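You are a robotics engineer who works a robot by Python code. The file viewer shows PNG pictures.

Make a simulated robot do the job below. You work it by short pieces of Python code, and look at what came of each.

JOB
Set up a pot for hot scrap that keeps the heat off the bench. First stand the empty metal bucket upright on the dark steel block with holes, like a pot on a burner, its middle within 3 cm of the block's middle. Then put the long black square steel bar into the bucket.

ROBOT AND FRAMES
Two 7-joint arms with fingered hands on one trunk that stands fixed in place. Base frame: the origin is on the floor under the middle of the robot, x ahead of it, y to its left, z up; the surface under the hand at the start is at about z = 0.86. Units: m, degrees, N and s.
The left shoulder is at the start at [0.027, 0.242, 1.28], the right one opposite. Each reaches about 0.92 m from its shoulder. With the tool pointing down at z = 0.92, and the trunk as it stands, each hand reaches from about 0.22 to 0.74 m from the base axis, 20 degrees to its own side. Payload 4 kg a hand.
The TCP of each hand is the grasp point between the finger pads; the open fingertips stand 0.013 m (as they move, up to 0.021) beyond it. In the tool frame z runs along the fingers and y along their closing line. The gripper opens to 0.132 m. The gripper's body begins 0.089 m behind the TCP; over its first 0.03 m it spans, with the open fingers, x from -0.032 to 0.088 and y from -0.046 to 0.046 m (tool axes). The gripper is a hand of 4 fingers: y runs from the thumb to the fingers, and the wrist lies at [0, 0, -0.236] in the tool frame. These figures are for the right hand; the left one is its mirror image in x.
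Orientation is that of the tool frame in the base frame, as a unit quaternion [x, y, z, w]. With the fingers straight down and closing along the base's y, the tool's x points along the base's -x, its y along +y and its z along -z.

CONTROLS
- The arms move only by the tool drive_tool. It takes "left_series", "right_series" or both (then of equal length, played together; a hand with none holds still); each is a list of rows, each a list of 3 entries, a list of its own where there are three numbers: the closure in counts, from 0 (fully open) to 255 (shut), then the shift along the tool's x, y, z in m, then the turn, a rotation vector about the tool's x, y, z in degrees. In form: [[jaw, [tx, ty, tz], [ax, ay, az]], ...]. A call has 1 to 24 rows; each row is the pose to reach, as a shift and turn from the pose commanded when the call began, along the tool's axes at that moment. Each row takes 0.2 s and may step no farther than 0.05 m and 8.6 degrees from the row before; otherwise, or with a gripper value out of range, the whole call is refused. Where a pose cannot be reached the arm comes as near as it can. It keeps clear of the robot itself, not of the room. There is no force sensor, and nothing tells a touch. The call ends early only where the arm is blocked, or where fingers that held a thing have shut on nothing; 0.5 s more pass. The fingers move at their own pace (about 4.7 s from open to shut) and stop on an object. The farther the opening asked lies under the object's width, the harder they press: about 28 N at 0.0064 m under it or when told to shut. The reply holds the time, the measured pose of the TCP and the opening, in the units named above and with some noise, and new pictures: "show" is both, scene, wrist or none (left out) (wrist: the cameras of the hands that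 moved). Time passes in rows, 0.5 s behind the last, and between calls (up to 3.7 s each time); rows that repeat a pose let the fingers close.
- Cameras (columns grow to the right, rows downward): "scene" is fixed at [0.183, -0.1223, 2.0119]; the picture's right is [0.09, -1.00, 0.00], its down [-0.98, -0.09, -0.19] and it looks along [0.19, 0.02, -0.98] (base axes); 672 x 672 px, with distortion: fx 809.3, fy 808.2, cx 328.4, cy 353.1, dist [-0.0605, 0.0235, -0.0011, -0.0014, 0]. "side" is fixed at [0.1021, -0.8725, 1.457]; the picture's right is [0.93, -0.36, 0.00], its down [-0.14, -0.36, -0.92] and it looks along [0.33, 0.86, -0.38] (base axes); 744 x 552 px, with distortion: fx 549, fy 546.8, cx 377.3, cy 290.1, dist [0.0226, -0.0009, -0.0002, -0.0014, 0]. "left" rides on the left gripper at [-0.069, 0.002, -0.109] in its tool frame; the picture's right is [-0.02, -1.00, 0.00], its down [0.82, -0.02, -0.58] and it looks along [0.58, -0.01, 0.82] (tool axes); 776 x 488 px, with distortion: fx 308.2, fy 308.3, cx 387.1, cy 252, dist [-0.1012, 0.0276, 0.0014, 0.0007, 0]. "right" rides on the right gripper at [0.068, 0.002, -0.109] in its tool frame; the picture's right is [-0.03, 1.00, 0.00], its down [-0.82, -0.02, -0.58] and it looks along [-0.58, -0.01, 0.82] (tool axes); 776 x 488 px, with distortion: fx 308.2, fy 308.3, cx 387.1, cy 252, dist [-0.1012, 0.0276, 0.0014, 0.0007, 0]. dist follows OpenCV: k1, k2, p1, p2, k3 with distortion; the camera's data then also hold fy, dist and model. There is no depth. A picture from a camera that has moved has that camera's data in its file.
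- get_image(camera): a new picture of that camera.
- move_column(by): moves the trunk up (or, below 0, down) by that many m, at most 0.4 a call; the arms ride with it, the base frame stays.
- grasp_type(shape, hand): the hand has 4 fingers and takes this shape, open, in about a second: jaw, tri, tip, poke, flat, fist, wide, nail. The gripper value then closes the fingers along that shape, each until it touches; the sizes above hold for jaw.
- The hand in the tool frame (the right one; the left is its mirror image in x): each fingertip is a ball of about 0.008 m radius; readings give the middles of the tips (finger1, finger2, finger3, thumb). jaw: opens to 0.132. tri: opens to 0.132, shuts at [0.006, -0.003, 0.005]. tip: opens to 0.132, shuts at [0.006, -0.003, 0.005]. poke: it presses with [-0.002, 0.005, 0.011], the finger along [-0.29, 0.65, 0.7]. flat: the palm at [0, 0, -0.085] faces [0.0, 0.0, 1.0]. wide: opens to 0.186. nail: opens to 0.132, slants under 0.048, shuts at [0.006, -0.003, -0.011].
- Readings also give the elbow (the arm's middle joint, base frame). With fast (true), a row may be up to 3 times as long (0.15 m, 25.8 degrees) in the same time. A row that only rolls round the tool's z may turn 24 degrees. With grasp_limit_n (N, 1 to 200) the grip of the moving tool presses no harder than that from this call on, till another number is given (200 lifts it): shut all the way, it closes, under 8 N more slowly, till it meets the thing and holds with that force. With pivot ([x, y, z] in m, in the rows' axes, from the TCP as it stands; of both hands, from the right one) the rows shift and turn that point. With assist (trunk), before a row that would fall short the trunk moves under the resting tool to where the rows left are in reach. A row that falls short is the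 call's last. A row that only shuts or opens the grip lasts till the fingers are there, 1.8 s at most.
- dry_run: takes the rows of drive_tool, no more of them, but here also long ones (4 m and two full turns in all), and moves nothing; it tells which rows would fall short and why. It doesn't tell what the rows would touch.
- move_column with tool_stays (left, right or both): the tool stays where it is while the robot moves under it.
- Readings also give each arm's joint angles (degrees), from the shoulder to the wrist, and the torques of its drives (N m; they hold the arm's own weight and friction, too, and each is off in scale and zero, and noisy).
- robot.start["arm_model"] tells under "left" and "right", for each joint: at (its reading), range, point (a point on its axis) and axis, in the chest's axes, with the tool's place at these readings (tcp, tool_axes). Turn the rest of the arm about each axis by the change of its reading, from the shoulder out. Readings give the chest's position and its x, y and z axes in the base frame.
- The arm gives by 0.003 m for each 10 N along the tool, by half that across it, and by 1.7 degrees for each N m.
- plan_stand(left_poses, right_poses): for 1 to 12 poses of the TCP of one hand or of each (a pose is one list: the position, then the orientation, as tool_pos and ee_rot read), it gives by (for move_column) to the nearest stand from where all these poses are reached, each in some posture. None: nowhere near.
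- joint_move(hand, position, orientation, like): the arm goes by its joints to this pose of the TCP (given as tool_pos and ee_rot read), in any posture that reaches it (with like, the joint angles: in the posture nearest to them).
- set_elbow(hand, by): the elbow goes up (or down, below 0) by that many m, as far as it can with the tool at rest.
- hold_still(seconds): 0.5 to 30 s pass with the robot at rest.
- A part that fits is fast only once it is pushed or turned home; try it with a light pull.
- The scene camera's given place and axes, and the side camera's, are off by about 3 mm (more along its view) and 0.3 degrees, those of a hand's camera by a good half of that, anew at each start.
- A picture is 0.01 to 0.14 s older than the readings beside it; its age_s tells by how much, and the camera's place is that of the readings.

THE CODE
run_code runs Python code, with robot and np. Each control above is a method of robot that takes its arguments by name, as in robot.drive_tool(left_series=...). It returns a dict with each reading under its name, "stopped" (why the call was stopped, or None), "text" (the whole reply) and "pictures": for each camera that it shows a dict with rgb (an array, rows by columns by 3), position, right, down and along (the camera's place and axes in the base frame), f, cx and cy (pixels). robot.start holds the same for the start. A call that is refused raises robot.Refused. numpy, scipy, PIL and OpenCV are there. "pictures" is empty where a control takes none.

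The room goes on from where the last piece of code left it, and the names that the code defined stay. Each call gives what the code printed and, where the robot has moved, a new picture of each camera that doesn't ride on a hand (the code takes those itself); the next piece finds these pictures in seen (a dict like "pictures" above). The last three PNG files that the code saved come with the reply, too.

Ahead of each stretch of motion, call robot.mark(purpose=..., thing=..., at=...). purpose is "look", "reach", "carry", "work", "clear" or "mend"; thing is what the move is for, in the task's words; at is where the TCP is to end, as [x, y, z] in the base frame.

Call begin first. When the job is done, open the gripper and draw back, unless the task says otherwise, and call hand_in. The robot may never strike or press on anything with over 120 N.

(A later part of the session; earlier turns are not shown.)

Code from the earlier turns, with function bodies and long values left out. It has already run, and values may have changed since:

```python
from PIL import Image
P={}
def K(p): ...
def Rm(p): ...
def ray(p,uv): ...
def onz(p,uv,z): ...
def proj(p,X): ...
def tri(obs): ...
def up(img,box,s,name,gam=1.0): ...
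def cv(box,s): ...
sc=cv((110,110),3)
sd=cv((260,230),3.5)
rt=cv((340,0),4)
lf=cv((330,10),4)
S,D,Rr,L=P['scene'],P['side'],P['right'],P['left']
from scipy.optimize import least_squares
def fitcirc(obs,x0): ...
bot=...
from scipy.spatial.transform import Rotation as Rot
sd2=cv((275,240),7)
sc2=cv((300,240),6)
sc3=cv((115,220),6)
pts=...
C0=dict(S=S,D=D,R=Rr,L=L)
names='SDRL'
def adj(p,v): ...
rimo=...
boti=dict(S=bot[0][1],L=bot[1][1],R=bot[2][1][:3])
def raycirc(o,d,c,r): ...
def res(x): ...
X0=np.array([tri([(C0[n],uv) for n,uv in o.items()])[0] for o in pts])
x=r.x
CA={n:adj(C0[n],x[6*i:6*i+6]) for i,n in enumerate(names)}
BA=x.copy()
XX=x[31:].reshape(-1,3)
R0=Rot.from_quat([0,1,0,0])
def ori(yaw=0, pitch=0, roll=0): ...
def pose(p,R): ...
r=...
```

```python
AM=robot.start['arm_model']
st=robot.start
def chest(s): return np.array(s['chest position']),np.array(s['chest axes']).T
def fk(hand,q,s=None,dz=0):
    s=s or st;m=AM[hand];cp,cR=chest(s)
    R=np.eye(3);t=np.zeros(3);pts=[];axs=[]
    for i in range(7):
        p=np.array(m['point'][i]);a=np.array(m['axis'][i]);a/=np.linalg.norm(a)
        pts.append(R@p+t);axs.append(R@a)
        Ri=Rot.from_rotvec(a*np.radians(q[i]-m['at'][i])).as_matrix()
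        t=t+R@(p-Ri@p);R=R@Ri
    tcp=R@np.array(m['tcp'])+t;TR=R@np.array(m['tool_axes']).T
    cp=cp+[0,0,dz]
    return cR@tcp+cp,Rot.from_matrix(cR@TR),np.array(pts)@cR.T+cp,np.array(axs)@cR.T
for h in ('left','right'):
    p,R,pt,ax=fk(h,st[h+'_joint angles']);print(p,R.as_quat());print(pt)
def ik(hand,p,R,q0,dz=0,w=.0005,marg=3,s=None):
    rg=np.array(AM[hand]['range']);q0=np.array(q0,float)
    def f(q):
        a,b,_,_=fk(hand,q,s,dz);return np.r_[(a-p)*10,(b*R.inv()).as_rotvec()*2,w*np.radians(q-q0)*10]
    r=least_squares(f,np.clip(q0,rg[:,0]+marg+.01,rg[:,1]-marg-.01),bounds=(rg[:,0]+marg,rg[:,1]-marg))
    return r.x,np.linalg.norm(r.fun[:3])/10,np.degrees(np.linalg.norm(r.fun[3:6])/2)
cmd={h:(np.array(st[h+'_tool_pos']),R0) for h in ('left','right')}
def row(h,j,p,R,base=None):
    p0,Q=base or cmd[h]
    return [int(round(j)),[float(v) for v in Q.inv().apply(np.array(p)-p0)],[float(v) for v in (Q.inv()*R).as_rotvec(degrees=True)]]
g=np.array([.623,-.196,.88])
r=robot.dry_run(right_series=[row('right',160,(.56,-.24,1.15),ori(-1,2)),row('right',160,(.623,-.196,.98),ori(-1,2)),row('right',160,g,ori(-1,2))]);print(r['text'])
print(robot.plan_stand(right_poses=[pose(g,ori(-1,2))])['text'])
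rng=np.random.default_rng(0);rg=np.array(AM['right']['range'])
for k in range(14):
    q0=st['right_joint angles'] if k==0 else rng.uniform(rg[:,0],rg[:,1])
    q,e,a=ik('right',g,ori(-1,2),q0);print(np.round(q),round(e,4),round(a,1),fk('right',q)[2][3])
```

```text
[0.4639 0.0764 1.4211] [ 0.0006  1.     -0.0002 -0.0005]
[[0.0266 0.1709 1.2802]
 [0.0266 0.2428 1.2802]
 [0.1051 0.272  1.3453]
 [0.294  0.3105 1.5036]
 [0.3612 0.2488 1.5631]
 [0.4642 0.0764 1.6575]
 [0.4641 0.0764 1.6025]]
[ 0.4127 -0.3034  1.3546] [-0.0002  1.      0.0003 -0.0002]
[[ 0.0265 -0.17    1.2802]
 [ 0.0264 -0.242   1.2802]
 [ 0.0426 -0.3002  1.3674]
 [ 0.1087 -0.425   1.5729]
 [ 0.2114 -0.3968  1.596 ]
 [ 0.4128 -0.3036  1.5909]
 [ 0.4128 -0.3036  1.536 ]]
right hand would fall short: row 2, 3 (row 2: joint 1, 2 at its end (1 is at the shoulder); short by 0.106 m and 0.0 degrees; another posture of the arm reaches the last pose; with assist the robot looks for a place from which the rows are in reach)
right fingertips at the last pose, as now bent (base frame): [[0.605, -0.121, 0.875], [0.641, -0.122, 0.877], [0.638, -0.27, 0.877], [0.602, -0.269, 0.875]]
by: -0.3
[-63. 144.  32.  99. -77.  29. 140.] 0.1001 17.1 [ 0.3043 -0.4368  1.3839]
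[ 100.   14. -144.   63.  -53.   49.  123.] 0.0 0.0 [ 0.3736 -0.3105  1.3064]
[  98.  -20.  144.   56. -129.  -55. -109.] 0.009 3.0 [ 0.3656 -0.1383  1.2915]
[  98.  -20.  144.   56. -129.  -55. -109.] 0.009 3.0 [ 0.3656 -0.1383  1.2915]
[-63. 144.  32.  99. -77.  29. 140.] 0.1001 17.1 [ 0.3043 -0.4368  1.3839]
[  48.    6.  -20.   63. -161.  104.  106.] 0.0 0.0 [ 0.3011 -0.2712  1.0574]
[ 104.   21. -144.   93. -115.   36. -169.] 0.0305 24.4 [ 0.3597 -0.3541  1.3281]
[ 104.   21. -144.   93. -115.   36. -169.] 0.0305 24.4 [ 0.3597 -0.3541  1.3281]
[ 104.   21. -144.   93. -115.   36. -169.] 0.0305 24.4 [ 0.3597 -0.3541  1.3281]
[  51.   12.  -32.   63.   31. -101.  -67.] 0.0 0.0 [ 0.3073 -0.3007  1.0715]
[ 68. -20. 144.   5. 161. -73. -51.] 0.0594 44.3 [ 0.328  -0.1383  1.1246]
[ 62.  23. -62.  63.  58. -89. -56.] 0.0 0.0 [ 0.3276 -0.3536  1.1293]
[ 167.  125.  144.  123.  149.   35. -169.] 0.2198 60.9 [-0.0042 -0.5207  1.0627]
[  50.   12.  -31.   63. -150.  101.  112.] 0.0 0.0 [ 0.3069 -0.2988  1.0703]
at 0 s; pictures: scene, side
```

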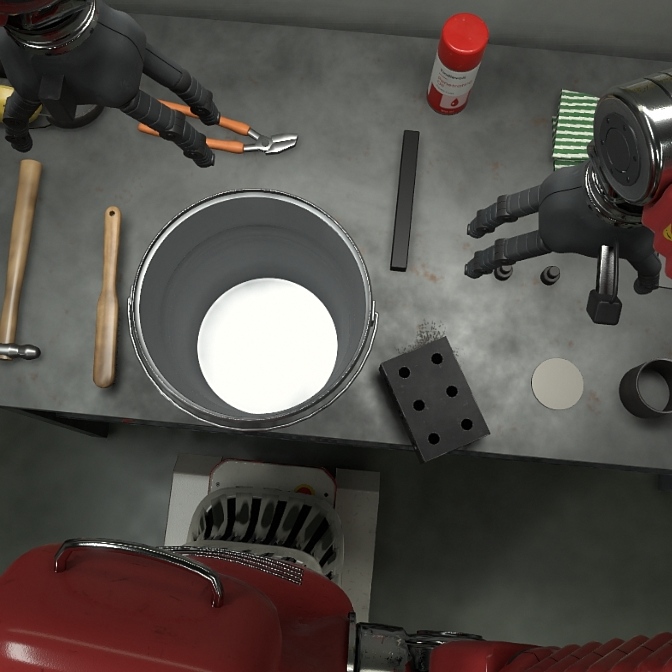

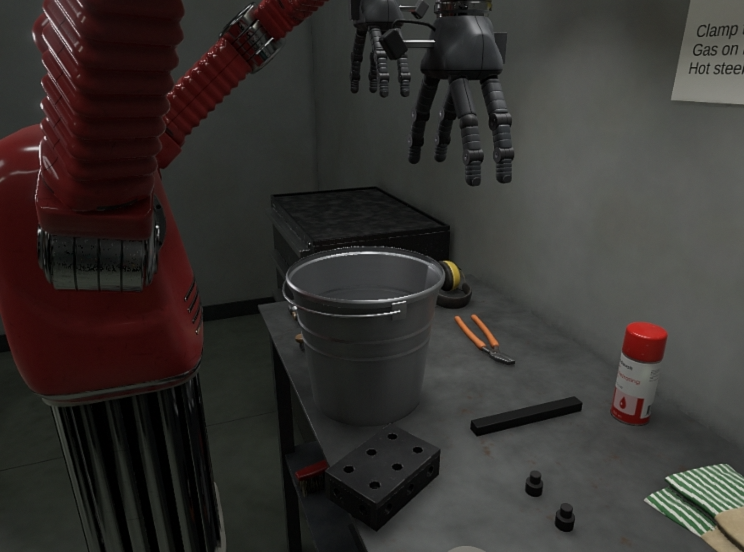

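```python
qs=np.array(st['right_joint angles'])
def pathinfo(hand,qa,qb,show=False):
    A=fk(hand,qa)[0];B=fk(hand,qb)[0];dev=0;zmin=9;tl=0
    for t in np.linspace(0,1,21):
        p,R,pt,_=fk(hand,qa+(qb-qa)*t)
        u=np.clip((p-A)@(B-A)/((B-A)@(B-A)),0,1);dev=max(dev,np.linalg.norm(p-A-u*(B-A)));zmin=min(zmin,p[2])
        tl=max(tl,np.degrees(np.arccos(-R.as_matrix()[2,2])))
        if show:print(round(t,2),p,pt[3],pt[5])
    return round(dev,3),round(zmin-min(A[2],B[2]),3),round(tl)
for tgt in [(.62,-.2,1.0),(.58,-.25,1.1),(.55,-.28,1.18),(.5,-.32,1.18),(.48,-.38,1.15),(.45,-.42,1.15)]:
    for j3 in (-135,-115,-95,-75):
        q,e,a=ik('right',np.array(tgt),ori(-1,2),[90+(-j3-105)*.6,25,j3,70,-85-(j3+105),70,125])
        print(tgt,np.round(q),round(e,4),pathinfo('right',qs,q))
```

```text
(0.62, -0.2, 1.0) [ 110.   22. -134.   71.  -60.   62.  127.] 0.0 (np.float64(0.286), np.float64(-0.039), 47)
(0.62, -0.2, 1.0) [ 101.   27. -115.   71.  -76.   72.  131.] 0.0 (np.float64(0.304), np.float64(-0.031), 39)
(0.62, -0.2, 1.0) [ 90.  30. -95.  71. -91.  83. 133.] 0.0 (np.float64(0.319), np.float64(-0.027), 32)
(0.62, -0.2, 1.0) [  79.   29.  -75.   71. -105.   93.  131.] 0.0 (np.float64(0.33), np.float64(-0.027), 25)
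(0.58, -0.25, 1.1) [ 124.   32. -134.   84.  -60.   69.  127.] 0.0 (np.float64(0.261), np.float64(-0.041), 46)
(0.58, -0.25, 1.1) [ 112.   38. -114.   84.  -74.   80.  132.] 0.0 (np.float64(0.276), np.float64(-0.035), 37)
(0.58, -0.25, 1.1) [ 99.  41. -92.  84. -86.  92. 134.] 0.0 (np.float64(0.286), np.float64(-0.032), 30)
(0.58, -0.25, 1.1) [ 85.  39. -71.  84. -98. 103. 133.] 0.0 (np.float64(0.293), np.float64(-0.032), 24)
(0.55, -0.28, 1.18) [ 133.   38. -133.   87.  -58.   78.  125.] 0.0 (np.float64(0.251), np.float64(-0.056), 46)
(0.55, -0.28, 1.18) [ 120.   44. -111.   87.  -71.   89.  131.] 0.0 (np.float64(0.264), np.float64(-0.05), 37)
(0.55, -0.28, 1.18) [106.  46. -89.  87. -82. 100. 133.] 0.0 (np.float64(0.27), np.float64(-0.047), 30)
(0.55, -0.28, 1.18) [ 92.  44. -68.  87. -92. 111. 134.] 0.0 (np.float64(0.275), np.float64(-0.045), 24)
(0.5, -0.32, 1.18) [ 139.   48. -135.   98.  -62.   79.  127.] 0.0 (np.float64(0.238), np.float64(-0.044), 41)
(0.5, -0.32, 1.18) [ 123.   54. -111.   98.  -73.   91.  132.] 0.0 (np.float64(0.248), np.float64(-0.038), 32)
(0.5, -0.32, 1.18) [106.  56. -88.  98. -81. 101. 135.] 0.0 (np.float64(0.25), np.float64(-0.032), 26)
(0.5, -0.32, 1.18) [ 91.  54. -67.  98. -88. 111. 136.] 0.0 (np.float64(0.249), np.float64(-0.03), 20)
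(0.48, -0.38, 1.15) [ 140.   57. -138.  102.  -68.   80.  123.] 0.0 (np.float64(0.227), np.float64(-0.037), 36)
(0.48, -0.38, 1.15) [ 121.   64. -110.  102.  -78.   92.  127.] 0.0 (np.float64(0.235), np.float64(-0.026), 27)
(0.48, -0.38, 1.15) [103.  65. -88. 102. -84. 100. 128.] 0.0 (np.float64(0.233), np.float64(-0.019), 21)
(0.48, -0.38, 1.15) [ 86.  63. -66. 102. -90. 108. 129.] 0.0 (np.float64(0.227), np.float64(-0.013), 16)
(0.45, -0.42, 1.15) [ 141.   67. -135.  105.  -74.   87.  121.] 0.0 (np.float64(0.216), np.float64(-0.032), 31)
(0.45, -0.42, 1.15) [ 120.   72. -107.  105.  -80.   96.  123.] 0.0 (np.float64(0.218), np.float64(-0.02), 23)
(0.45, -0.42, 1.15) [102.  72. -86. 105. -84. 102. 124.] 0.0 (np.float64(0.212), np.float64(-0.012), 17)
(0.45, -0.42, 1.15) [ 85.  71. -65. 105. -88. 108. 125.] 0.0 (np.float64(0.201), np.float64(-0.007), 13)
at 0 s; pictures: none, as the robot has not moved
```

```python
def show(r):
    print(r['text'])
robot.mark(purpose='reach',thing='long black square steel bar',at=[.623,-.196,.88])
done=False
for tgt in [(.60,-.225,1.13),(.56,-.27,1.16),(.5,-.32,1.18),(.48,-.38,1.16)]:
    q,e,a=ik('right',np.array(tgt),ori(-1,2),[96,25,-115,70,-75,70,125])
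    try:
        r=robot.joint_move(hand='right',position=list(tgt),orientation=[float(v) for v in ori(-1,2).as_quat()],like=[float(v) for v in q])
        show(r);cmd['right']=(np.array(tgt),ori(-1,2));last=r;done=True;break
    except robot.Refused as ex:
        print(tgt,np.round(q),'refused:',ex)
```

```text
t: 6.8
left_tool_pos: [0.4649, 0.0755, 1.4196]
left_ee_rot: [0.0, 1.0, 0.0, -0.001]
left_gripper_width: 0.1321
left_shape: jaw
left_fingertips: [[-0.0183, 0.074, 0.0056], [0.0178, 0.0736, 0.0051], [0.0188, -0.0747, 0.0046], [-0.0185, -0.0739, 0.005]]
left_joint angles: [131.2, 16.0, -88.1, 66.9, -57.4, 115.3, -31.0]
left_joint torques: [16.4, 1.55, 8.66, -4.19, 0.09, -0.05, -0.26]
left_elbow: [0.2937, 0.3115, 1.5036]
right_tool_pos: [0.6, -0.2244, 1.129]
right_ee_rot: [0.007, 1.0, 0.0, 0.019]
right_gripper_width: 0.1318
right_shape: jaw
right_fingertips: [[0.0172, 0.0742, 0.005], [-0.0171, 0.0743, 0.0042], [-0.0182, -0.0744, 0.0043], [0.018, -0.0748, 0.0053]]
right_joint angles: [112.1, 33.3, -110.0, 77.0, -72.9, 84.5, 130.9]
right_joint torques: [18.95, -2.92, 6.77, -1.13, 0.25, 0.22, -0.1]
right_elbow: [0.3222, -0.4117, 1.3787]
trunk travel left (down, up): [-0.506, 0.249]
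chest position: [0.0077, 0.0004, 1.2791]
chest axes: [[0.9996, -0.0002, -0.0267], [0.0002, 1.0, 0.0], [0.0267, 0.0, 0.9996]]
at 7 s; pictures: scene, side
```

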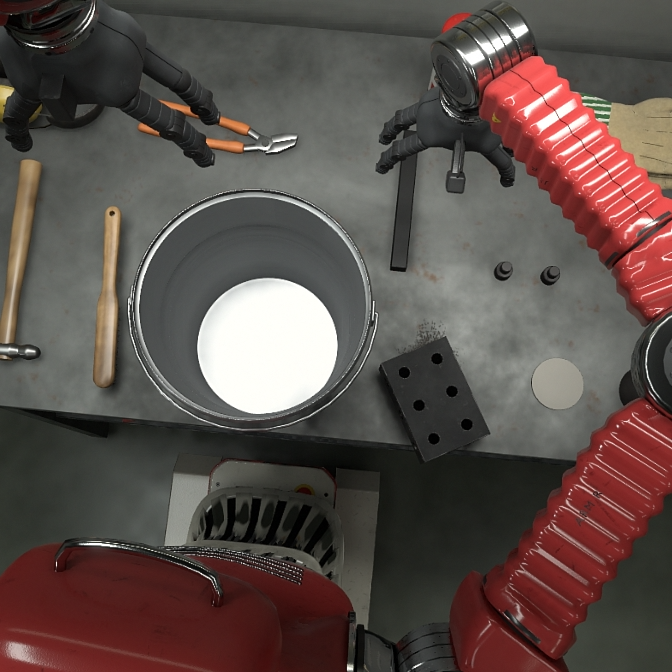

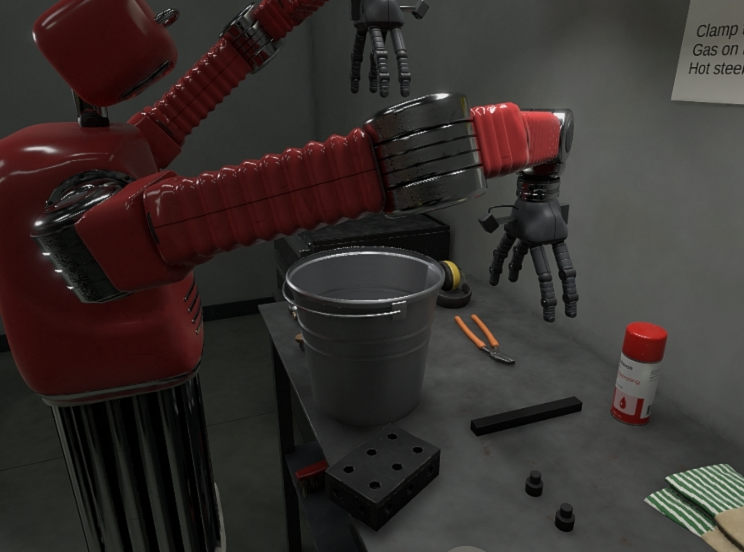

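```python
from scipy.spatial.transform import Slerp
def ease(t): return t*t*(3-2*t)
def seg(h,p1,R1,n,j0,j1=None,start=None,e=ease):
    p0,Q=start or cmd[h];j1=j0 if j1 is None else j1
    sl=Slerp([0,1],Rot.concatenate([Q,R1]))
    return [(j0+(j1-j0)*(i+1)/n,p0+(np.array(p1)-p0)*e((i+1)/n),sl(min(1,e((i+1)/n)))) for i in range(n)]
def play(left=None,right=None,dry=False,**kw):
    global last
    a={}
    for h,w in (('left',left),('right',right)):
        if w: a[h+'_series']=[row(h,*x) for x in w]
    if dry: return robot.dry_run(**a)
    r=robot.drive_tool(**a,**kw);last=r
    for h,w in (('left',left),('right',right)):
        if w:
            cmd[h]=(np.array(w[-1][1]),w[-1][2])
            print(h,'cmd',cmd[h][0],'err',np.array(r[h+'_tool_pos'])-cmd[h][0],(Rot.from_quat(r[h+'_ee_rot'])*cmd[h][1].inv()).as_rotvec(degrees=True).round(2))
    if r['stopped']: print('STOPPED',r['stopped'])
    return r
def img(c,name=None):
    p=robot.get_image(camera=c)['pictures'][c]
    if name: Image.fromarray(p['rgb']).save(name)
    return p
R1p=img('right','a.png')
w=seg('right',(.622,-.197,.945),ori(-1,2),15,0,162)
print(play(right=w+[(162,(.623,-.196,.88),ori(-1,2))],dry=True)['text'])
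r=play(right=w);show(r)
R2p=img('right','b.png')
```

```text
every row is in reach
right fingertips at the last pose, as now bent (base frame): [[0.607, -0.122, 0.874], [0.642, -0.122, 0.876], [0.64, -0.27, 0.876], [0.604, -0.27, 0.874]]
right cmd [ 0.622 -0.197  0.945] err [-0.0006 -0.0004 -0.0007] [ 0.01 -0.18  0.2 ]
t: 10.8
left_tool_pos: [0.4651, 0.0754, 1.4195]
left_ee_rot: [0.001, 1.0, 0.0, -0.001]
left_gripper_width: 0.1321
left_shape: jaw
left_fingertips: [[-0.0183, 0.074, 0.0056], [0.0178, 0.0736, 0.0051], [0.0188, -0.0747, 0.0046], [-0.0185, -0.0739, 0.005]]
left_joint angles: [131.2, 16.0, -88.1, 66.9, -57.4, 115.2, -31.0]
left_joint torques: [16.22, 1.82, 8.58, -4.32, 0.07, -0.07, -0.26]
left_elbow: [0.2937, 0.3115, 1.5036]
right_tool_pos: [0.6214, -0.1974, 0.9443]
right_ee_rot: [0.007, 1.0, 0.0, 0.019]
right_gripper_width: 0.0474
right_shape: jaw
right_fingertips: [[0.0184, 0.0313, 0.0052], [-0.0182, 0.0305, 0.0051], [-0.0175, -0.0312, 0.0054], [0.0181, -0.0322, 0.0053]]
right_joint angles: [95.2, 26.2, -114.5, 69.2, -79.8, 68.5, 131.5]
right_joint torques: [20.33, -0.03, 6.22, -0.35, 0.14, 0.24, -0.11]
right_elbow: [0.3548, -0.3745, 1.2879]
right joints allow a turn about the tool's z of: [40.0, -300.0]
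trunk travel left (down, up): [-0.506, 0.249]
chest position: [0.0079, 0.0004, 1.2793]
chest axes: [[0.9996, 0.0, -0.0267], [0.0, 1.0, 0.0], [0.0267, 0.0, 0.9996]]
at 11 s; pictures: scene, side, a.png, b.png
```

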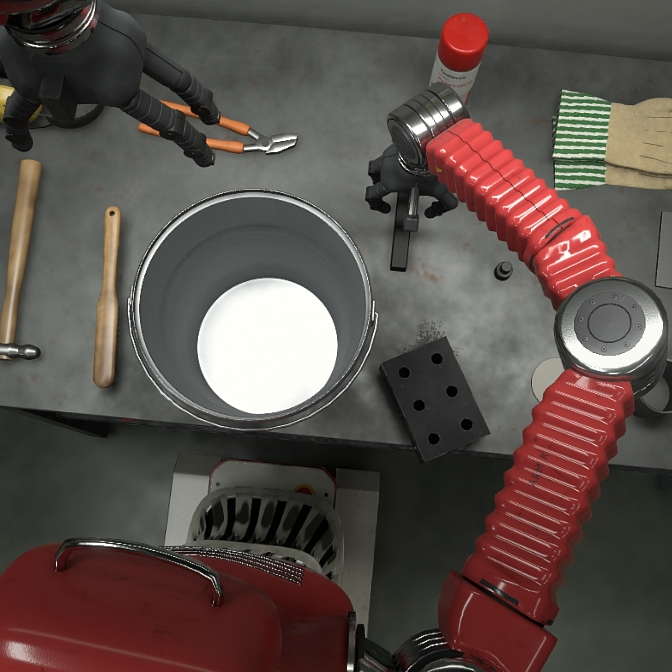

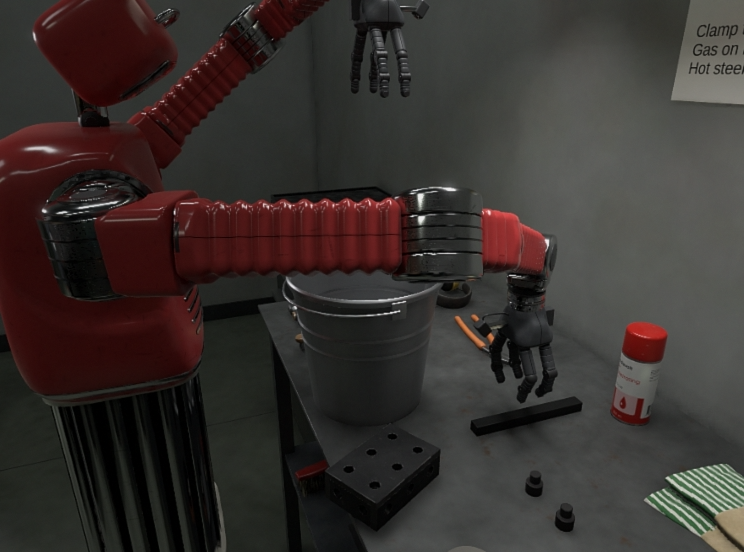

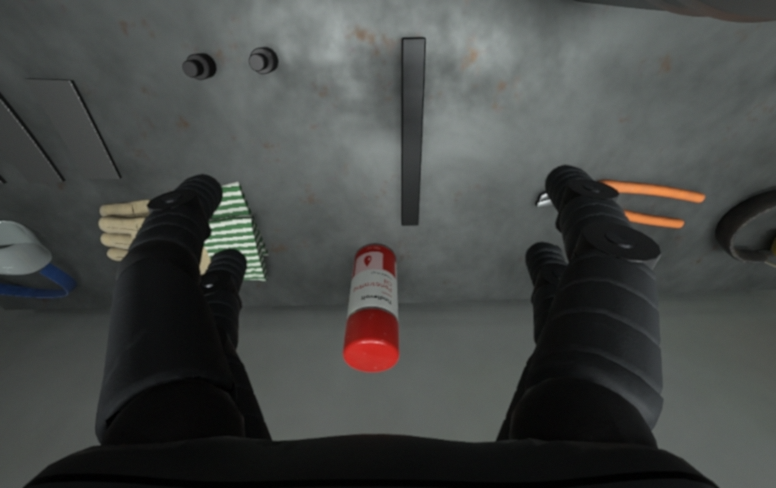

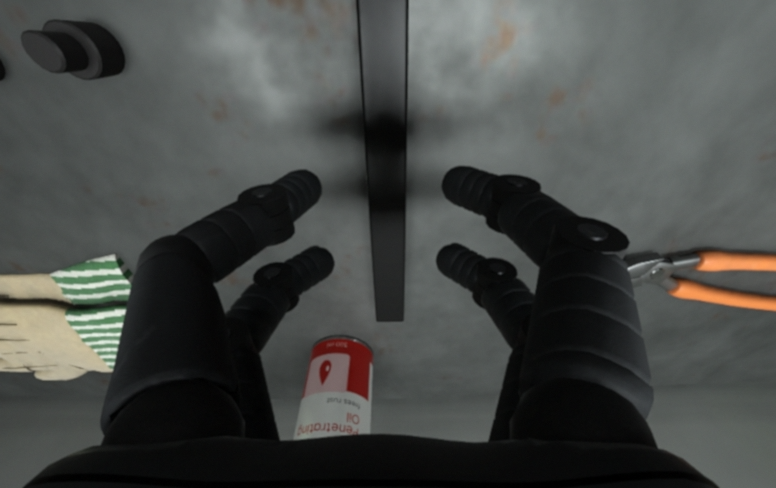

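```python
up(R1p['rgb'],(340,20,500,240),5,'a.png',0.8)
up(R2p['rgb'],(280,0,580,340),3.5,'b.png',0.7)
up(seen['side']['rgb'],(455,270,595,445),7,'c.png',0.6)
```

```text
at 11 s; pictures: a.png, b.png, c.png
```

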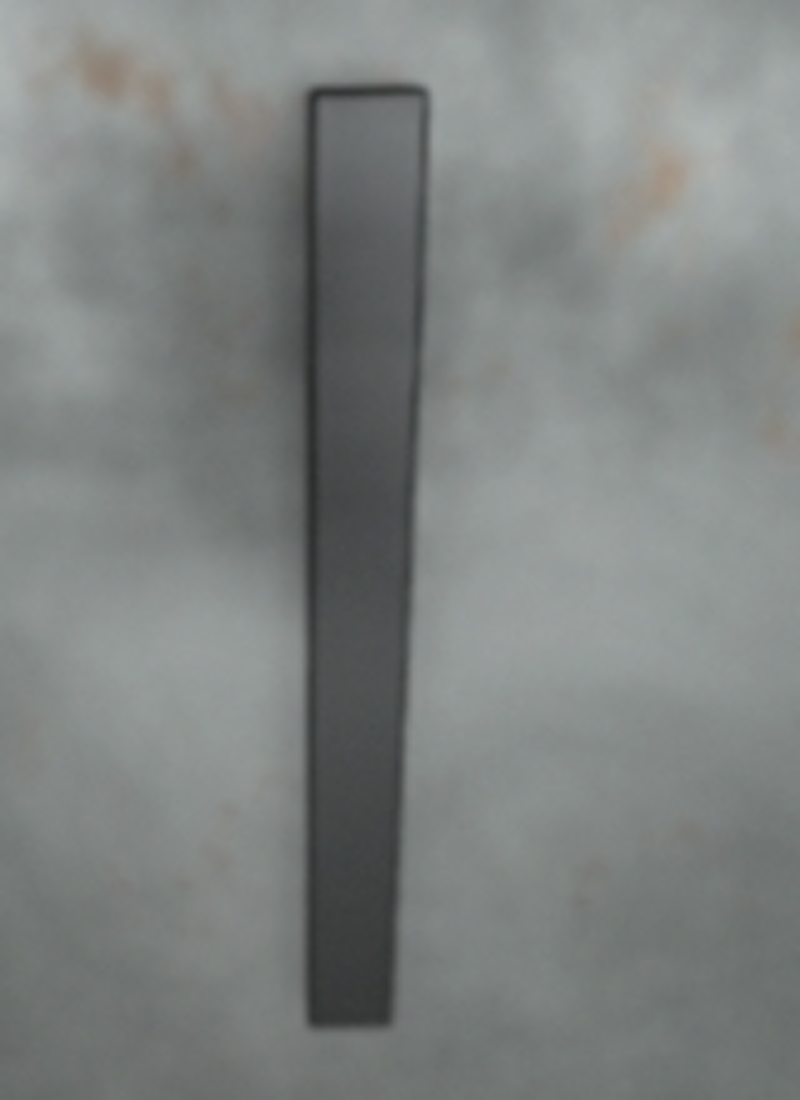

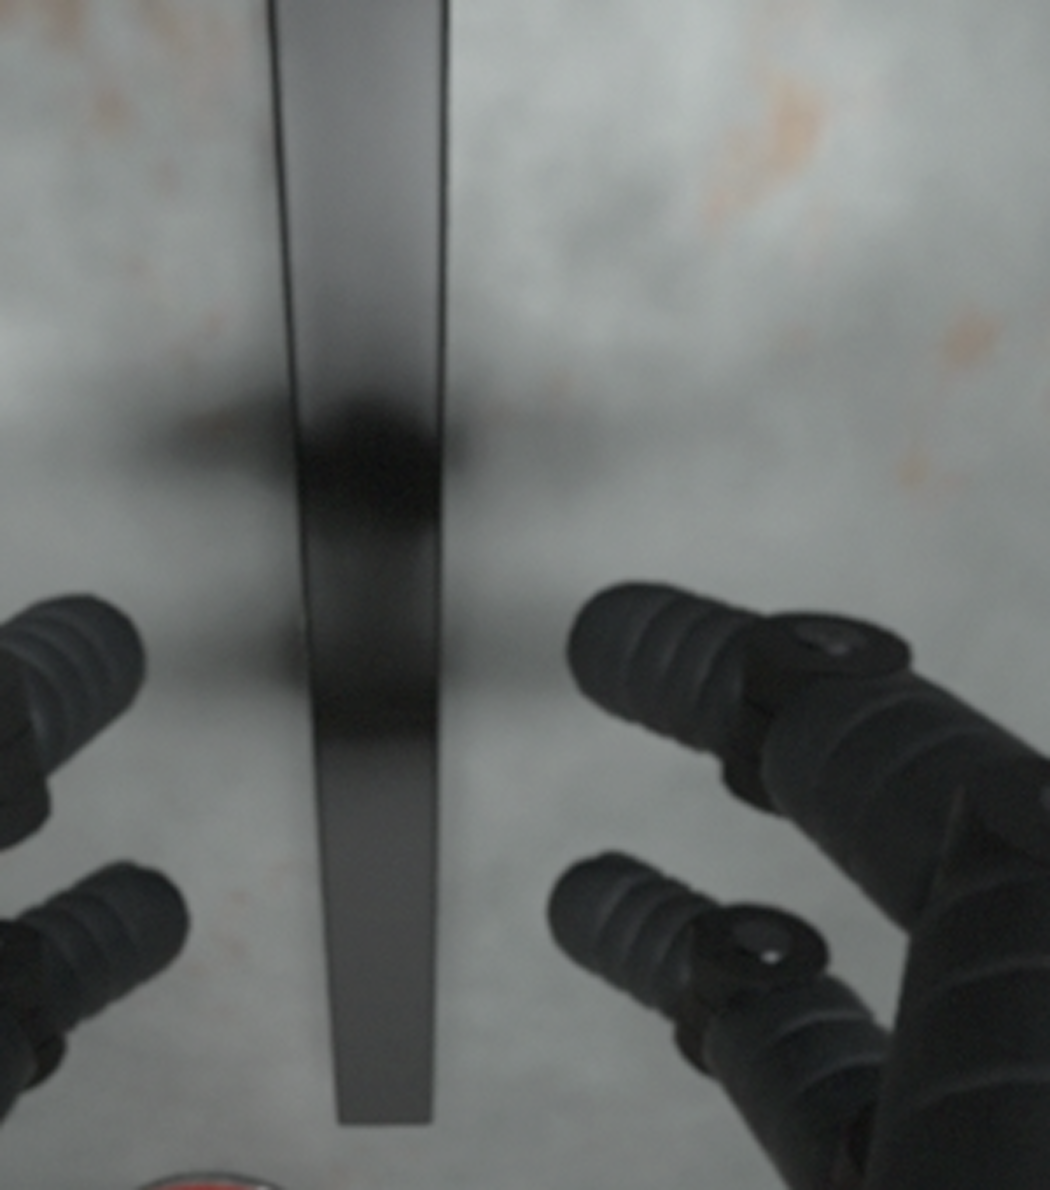

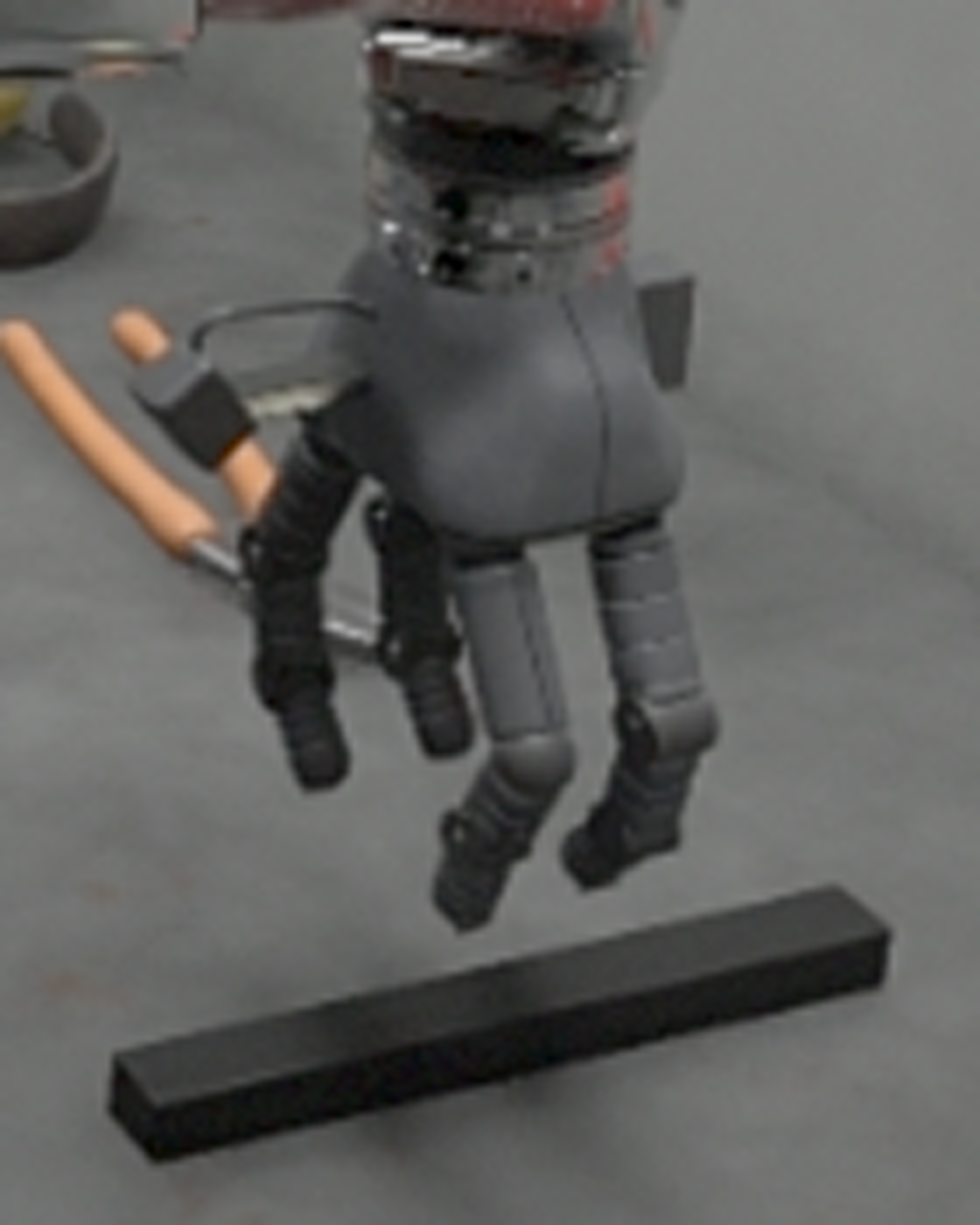

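```python
r1=cv((340,20),5);r2=cv((280,0),3.5);s3=cv((455,270),7)
vR=BA[12:18]
A1,A2=adj(R1p,vR),adj(R2p,vR)
for nm,(c1,c2) in (('adj',(A1,A2)),('raw',(R1p,R2p))):
    print(nm)
    print(*tri([(c1,r1(391,1027)),(c2,r2(431,1124)),(CA['S'],sc(885,61)),(CA['D'],s3(836,884))]))
    print(*tri([(c1,r1(308,1027)),(c2,r2(338,1124)),(CA['S'],sc(928,64)),(CA['D'],s3(891,930))]))
    print(*tri([(c1,r1(430,88)),(CA['S'],sc(843,471)),(CA['D'],s3(112,1054))]))
    print(*tri([(c1,r1(308,91)),(CA['S'],sc(888,474)),(CA['D'],s3(157,1106))]))
    print('two',tri([(c1,r1(391,1027)),(c2,r2(431,1124))])[0])
    for uv in [(266,0),(449,0),(305,600),(440,600)]: print(onz(c2,r2(*uv),.878))
# bottom corners in side view
for top,uv in (((.5386,-.206),(155,1165)),((.7565,-.2095),(884,985)),((.5389,-.1836),(108,1108))):
    o,d=ray(CA['D'],s3(*uv));t=(np.array(top)-o[:2])@d[:2]/(d[:2]@d[:2]);print('bottom',o+t*d)
Rc=Rot.from_quat(last['right_ee_rot']);pc=np.array(last['right_tool_pos'])
tips=Rc.apply(last['right_fingertips'])+pc
print(tips);print((proj(CA['D'],tips)-(455,270)+.5)*7);print((proj(A2,tips)-(280,0)+.5)*3.5)
# finger inner contour in tool frame
def ontool(p,uv,xt,pc,Rc):
    o,d=ray(p,uv);o=Rc.inv().apply(o-pc);d=Rc.inv().apply(d);return o+d*(xt-o[0])/d[0]
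for uv in [(443,185),(486,215),(540,266),(533,330),(527,380),(515,430)]: print(uv,ontool(A2,uv,.021,pc,Rc))
print('knuckles',ontool(A2,(594,232),.031,pc,Rc),ontool(A2,(517,184),.029,pc,Rc))
```

```text
adj
[ 0.756  -0.1878  0.8802] [array([ 0.3, -0.5]), array([0.1, 1.2]), array([ 0.1, -0. ]), array([0. , 0.3])]
[ 0.7558 -0.2101  0.8797] [array([ 0.6, -0.2]), array([0.5, 1.4]), array([0.4, 0.5]), array([0.3, 0.3])]
[ 0.538  -0.1838  0.88  ] [array([0.2, 0.5]), array([0.3, 0. ]), array([-0.3,  0. ])]
[ 0.5378 -0.2067  0.8803] [array([1.4, 0.6]), array([0.9, 0.5]), array([ 0., -0.])]
two [ 0.7596 -0.1878  0.8759]
[ 0.5377 -0.2073  0.878 ]
[ 0.5386 -0.1837  0.878 ]
[ 0.6212 -0.2082  0.878 ]
[ 0.6221 -0.1854  0.878 ]
raw
[ 0.7553 -0.1884  0.8802] [array([0.9, 0.1]), array([-0. ,  1.3]), array([0.5, 0.4]), array([-0.1,  0.5])]
[ 0.7551 -0.2107  0.8799] [array([1.1, 0.3]), array([0.4, 1.5]), array([0.7, 1. ]), array([0.2, 0.5])]
[ 0.537  -0.1846  0.8809] [array([0.8, 1.5]), array([0.8, 0.5]), array([-0.5, -0.1])]
[ 0.5369 -0.2074  0.8812] [array([2. , 1.6]), array([1.4, 0.9]), array([-0.2, -0.1])]
two [ 0.7575 -0.1888  0.8768]
[ 0.5361 -0.2079  0.878 ]
[ 0.5371 -0.1841  0.878 ]
[ 0.6201 -0.2088  0.878 ]
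[ 0.621  -0.1858  0.878 ]
bottom [ 0.5389 -0.2062  0.8621]
bottom [ 0.7565 -0.2095  0.8627]
bottom [ 0.5388 -0.1835  0.8633]
[[ 0.6037 -0.1658  0.9384]
 [ 0.6402 -0.1672  0.9399]
 [ 0.6387 -0.2288  0.9396]
 [ 0.6031 -0.2293  0.9383]]
[[317.2884 766.4638]
 [443.7618 736.7395]
 [586.8345 864.5871]
 [462.4525 899.8067]]
[[638.5691 651.3366]
 [601.922  909.3667]
 [139.0955 913.4009]
 [ 85.1868 666.7774]]
(443, 185) [ 0.021   0.0227 -0.    ]
(486, 215) [ 0.021   0.0326 -0.0242]
(540, 266) [ 0.021   0.0392 -0.0506]
(533, 330) [ 0.021   0.0297 -0.0706]
(527, 380) [ 0.021   0.0246 -0.0812]
(515, 430) [ 0.021   0.02   -0.0892]
knuckles [ 0.031   0.0495 -0.051 ] [ 0.029   0.043  -0.0185]
at 11 s; pictures: none, as the robot has not moved
```

```python
g=np.array([.6235,-.1971,.8758]);Rg=ori(-1,1.5)
robot.mark(purpose='reach',thing='long black square steel bar',at=g.tolist())
w=seg('right',g,Rg,7,162,178)+[(255,g,Rg)]
r=play(right=w,grasp_limit_n=40);show(r)
R3p=img('right','a.png')
```

```text
right cmd [ 0.6235 -0.1971  0.8758] err [ 0.     -0.0002 -0.0004] [-0.1   0.13  0.31]
t: 14.0
left_tool_pos: [0.4662, 0.0757, 1.4191]
left_ee_rot: [0.0, 1.0, 0.0, -0.001]
left_gripper_width: 0.1321
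left_shape: jaw
left_fingertips: [[-0.0183, 0.074, 0.0056], [0.0178, 0.0736, 0.0051], [0.0188, -0.0747, 0.0046], [-0.0185, -0.0739, 0.005]]
left_joint angles: [131.2, 16.0, -88.1, 66.9, -57.4, 115.2, -31.0]
left_joint torques: [16.65, 1.93, 8.56, -4.32, 0.09, -0.07, -0.29]
left_elbow: [0.2937, 0.3115, 1.5036]
right_tool_pos: [0.6235, -0.1973, 0.8754]
right_ee_rot: [0.006, 1.0, -0.001, 0.012]
right_gripper_width: 0.0199
right_shape: jaw
right_fingertips: [[0.0181, 0.0181, 0.0049], [-0.0189, 0.016, 0.0053], [-0.0181, -0.016, 0.0041], [0.0171, -0.016, 0.0043]]
right_joint angles: [87.9, 23.0, -115.1, 62.3, -81.2, 64.1, 128.9]
right_joint torques: [21.5, -0.09, 5.87, -0.89, 0.11, 0.28, -0.12]
right_elbow: [0.3624, -0.3554, 1.2464]
right joints allow a turn about the tool's z of: [40.0, -300.0]
trunk travel left (down, up): [-0.506, 0.249]
chest position: [0.0087, -0.0003, 1.2794]
chest axes: [[0.9996, 0.0001, -0.0269], [-0.0001, 1.0, 0.0], [0.0269, 0.0, 0.9996]]
at 14 s; pictures: scene, side, a.png
```

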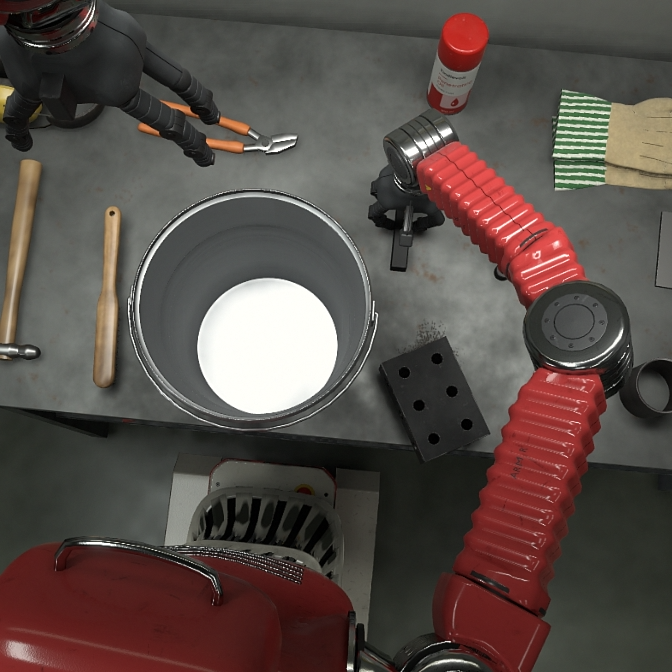

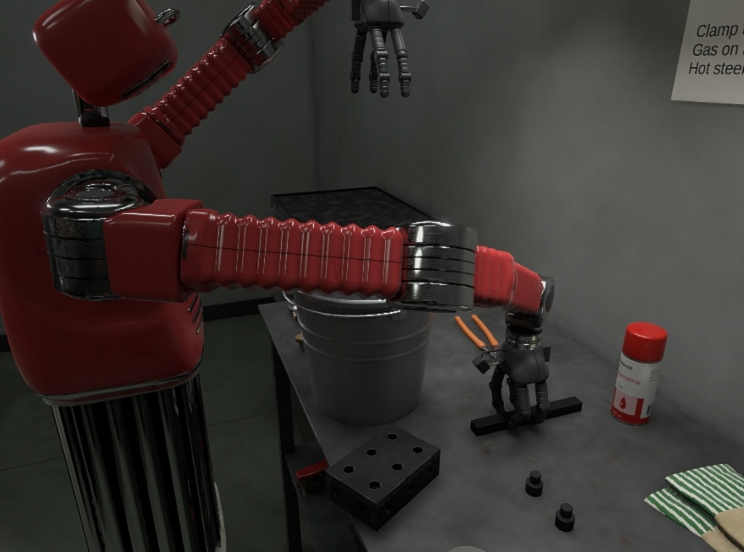

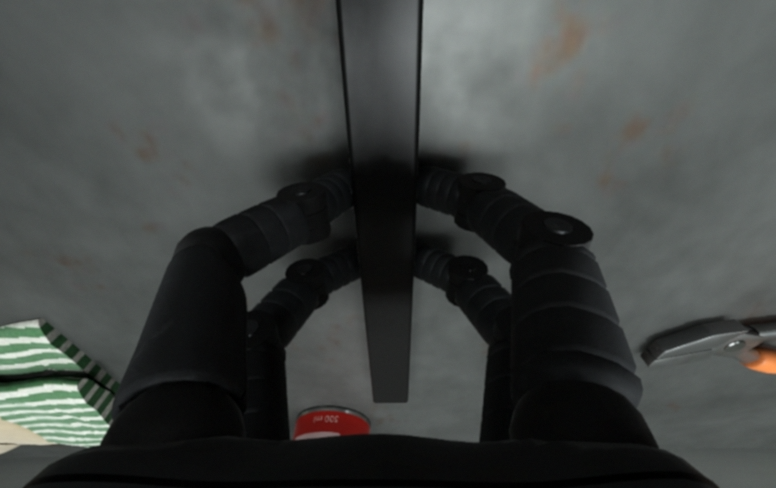

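```python
Rc=Rot.from_quat(last['right_ee_rot']);pc=np.array(last['right_tool_pos']);A3=adj(R3p,vR)
grasp_pose=(pc.copy(),Rc)
for uv in [(420,200),(458,220),(510,264),(511,300),(511,340),(511,380),(509,430),(245,280),(246,330),(246,390),(245,430)]: print(uv,ontool(A3,uv,.021,pc,Rc))
for uv in [(488,345),(483,400),(480,438),(285,350),(288,420)]: print('far',uv,ontool(A3,uv,-.021,pc,Rc))
robot.mark(purpose='carry',thing='long black square steel bar',at=[.46,-.36,1.30])
w=seg('right',(.622,-.199,.945),Rg,7,255)
r=play(right=w);show(r)
R4p=img('right','a.png')
```

```text
(420, 200) [ 0.021   0.0121 -0.0143]
(458, 220) [ 0.021   0.0222 -0.0283]
(510, 264) [ 0.021   0.0308 -0.0502]
(511, 300) [ 0.021   0.0269 -0.0625]
(511, 340) [ 0.021   0.0236 -0.0728]
(511, 380) [ 0.021   0.021  -0.0809]
(509, 430) [ 0.021   0.0183 -0.0889]
(245, 280) [ 0.021  -0.0328 -0.0541]
(246, 330) [ 0.021  -0.0269 -0.0693]
(246, 390) [ 0.021  -0.0224 -0.082 ]
(245, 430) [ 0.021  -0.0203 -0.0884]
far (488, 345) [-0.021   0.0348 -0.0419]
far (483, 400) [-0.021   0.0282 -0.0618]
far (480, 438) [-0.021   0.0248 -0.0726]
far (285, 350) [-0.021  -0.0357 -0.0424]
far (288, 420) [-0.021  -0.0287 -0.0669]
right cmd [ 0.622 -0.199  0.945] err [ 0.0005 -0.0002  0.0006] [-0.1   0.47  0.31]
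t: 15.7
left_tool_pos: [0.4658, 0.0758, 1.4194]
left_ee_rot: [0.0, 1.0, 0.0, -0.001]
left_gripper_width: 0.1321
left_shape: jaw
left_fingertips: [[-0.0183, 0.074, 0.0056], [0.0178, 0.0736, 0.0051], [0.0188, -0.0747, 0.0046], [-0.0185, -0.0739, 0.005]]
left_joint angles: [131.2, 16.0, -88.1, 66.9, -57.4, 115.2, -30.9]
left_joint torques: [16.09, 2.2, 8.56, -4.15, 0.1, -0.06, -0.32]
left_elbow: [0.2937, 0.3115, 1.5036]
right_tool_pos: [0.6225, -0.1992, 0.9456]
right_ee_rot: [0.006, 1.0, -0.001, 0.009]
right_gripper_width: 0.0199
right_shape: jaw
right_fingertips: [[0.0181, 0.0181, 0.0049], [-0.0182, 0.018, 0.0049], [-0.0181, -0.016, 0.0041], [0.0176, -0.0155, 0.0037]]
right_joint angles: [94.5, 26.0, -113.4, 67.9, -79.6, 69.9, 130.5]
right_joint torques: [25.43, -0.25, 8.31, -1.21, 0.09, 0.04, -0.11]
right_elbow: [0.3575, -0.371, 1.2849]
right joints allow a turn about the tool's z of: [40.0, -300.0]
trunk travel left (down, up): [-0.506, 0.249]
chest position: [0.0091, -0.0021, 1.279]
chest axes: [[0.9996, 0.0001, -0.0274], [-0.0001, 1.0, 0.0002], [0.0274, -0.0002, 0.9996]]
at 16 s; pictures: scene, side, a.png
```

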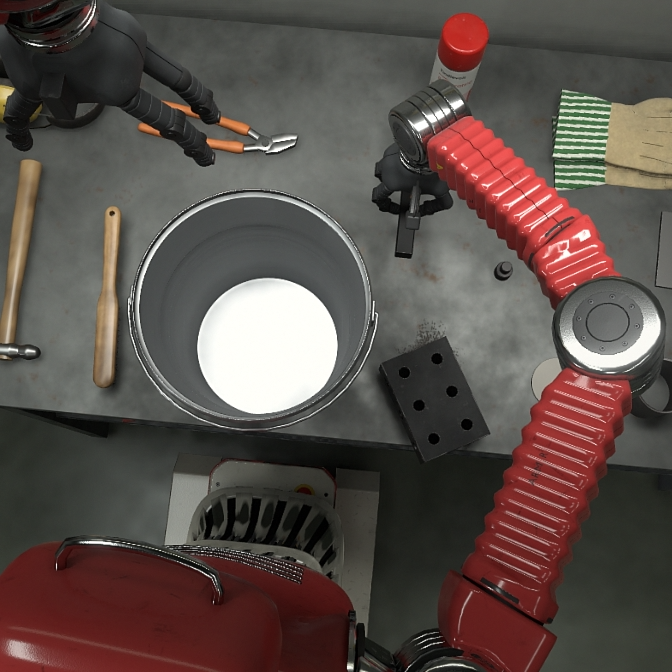

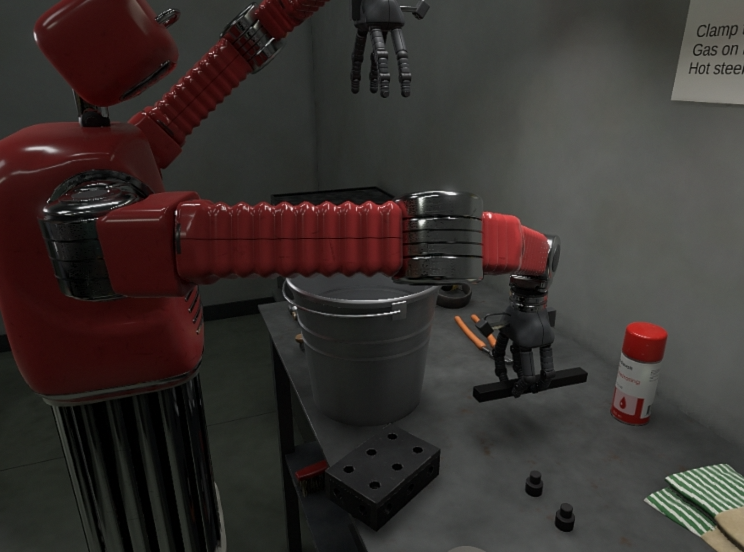

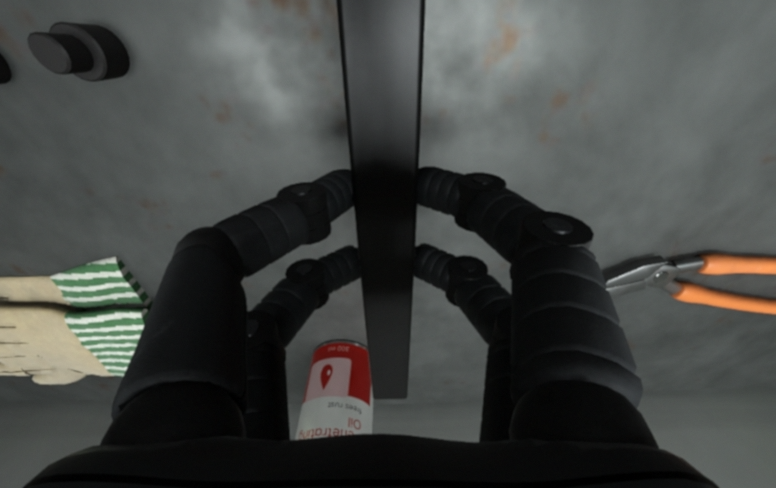

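```python
BC=np.array([.407,-.0145]);BL=np.array([.346,-.258]);al=np.radians(65);er=np.array([np.cos(al),np.sin(al)])
def wallpt(z,c=BC,dz=0): 
    rr=.1014+.111*(z-.871)+.0015
    return np.r_[c+er*rr,z+dz]
RL=ori(-25,0,21.5)
gl=wallpt(1.042);pre=wallpt(1.16);print(gl,pre)
n=18
wl=seg('left',pre,RL,n,0,150)
wr=seg('right',(.45,-.33,1.27),Rg,n,255)
dest=wallpt(1.042,BL,.05)
d=play(left=[wl[8],wl[-1],(150,gl,RL),(255,gl+[0,0,.08],RL),(255,dest+[0,0,.03],RL),(255,dest,RL)],right=[wr[8]]+[wr[-1]]*5,dry=True);print(d['text'])
if 'every row is in reach' in d['text']:
    robot.mark(purpose='reach',thing='metal bucket',at=gl.tolist())
    r=play(left=wl,right=wr);show(r)
    L1p=img('left','a.png');R5p=img('right','b.png')
```

```text
[0.4585 0.096  1.042 ] [0.464  0.1078 1.16  ]
every row is in reach
left fingertips at the last pose, as now bent (base frame): [[0.442, -0.094, 1.062], [0.409, -0.078, 1.062], [0.351, -0.203, 1.116], [0.383, -0.218, 1.116]]
right fingertips at the last pose, as now bent (base frame): [[0.432, -0.312, 1.265], [0.468, -0.312, 1.265], [0.468, -0.346, 1.266], [0.432, -0.345, 1.266]]
left cmd [0.464  0.1078 1.16  ] err [-0.0007  0.0003  0.0015] [-0.08  0.13  0.17]
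right cmd [ 0.45 -0.33  1.27] err [ 0.0009 -0.0011 -0.0012] [-0.1   0.13  0.2 ]
t: 20.3
left_tool_pos: [0.4633, 0.1081, 1.1615]
left_ee_rot: [0.211, 0.959, -0.183, -0.041]
left_gripper_width: 0.0549
left_shape: jaw
left_fingertips: [[-0.0185, 0.0352, 0.0051], [0.0177, 0.0361, 0.0051], [0.0184, -0.0346, 0.0053], [-0.0178, -0.0348, 0.0047]]
left_joint angles: [109.2, 40.6, -97.3, 99.6, -58.0, 80.2, -57.7]
left_joint torques: [17.15, -0.36, 10.71, -2.78, 0.43, -0.24, -0.28]
left_elbow: [0.301, 0.4493, 1.3632]
right_tool_pos: [0.4509, -0.3311, 1.2688]
right_ee_rot: [0.007, 1.0, -0.001, 0.012]
right_gripper_width: 0.0197
right_shape: jaw
right_fingertips: [[0.0181, 0.0181, 0.0049], [-0.018, 0.0171, 0.0053], [-0.0181, -0.016, 0.0041], [0.0196, -0.0144, 0.0042]]
right_joint angles: [132.9, 57.1, -107.1, 100.4, -66.1, 103.0, 133.5]
right_joint torques: [15.27, -9.57, 8.63, -2.33, 0.03, -0.13, -0.11]
right_elbow: [0.194, -0.5219, 1.416]
left joints allow a turn about the tool's z of: [120.0, -260.0]
right joints allow a turn about the tool's z of: [40.0, -310.0]
trunk travel left (down, up): [-0.506, 0.249]
chest position: [0.0086, -0.0023, 1.2791]
chest axes: [[0.9996, 0.0001, -0.027], [-0.0001, 1.0, 0.0003], [0.027, -0.0003, 0.9996]]
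at 20 s; pictures: scene, side, a.png, b.png
```

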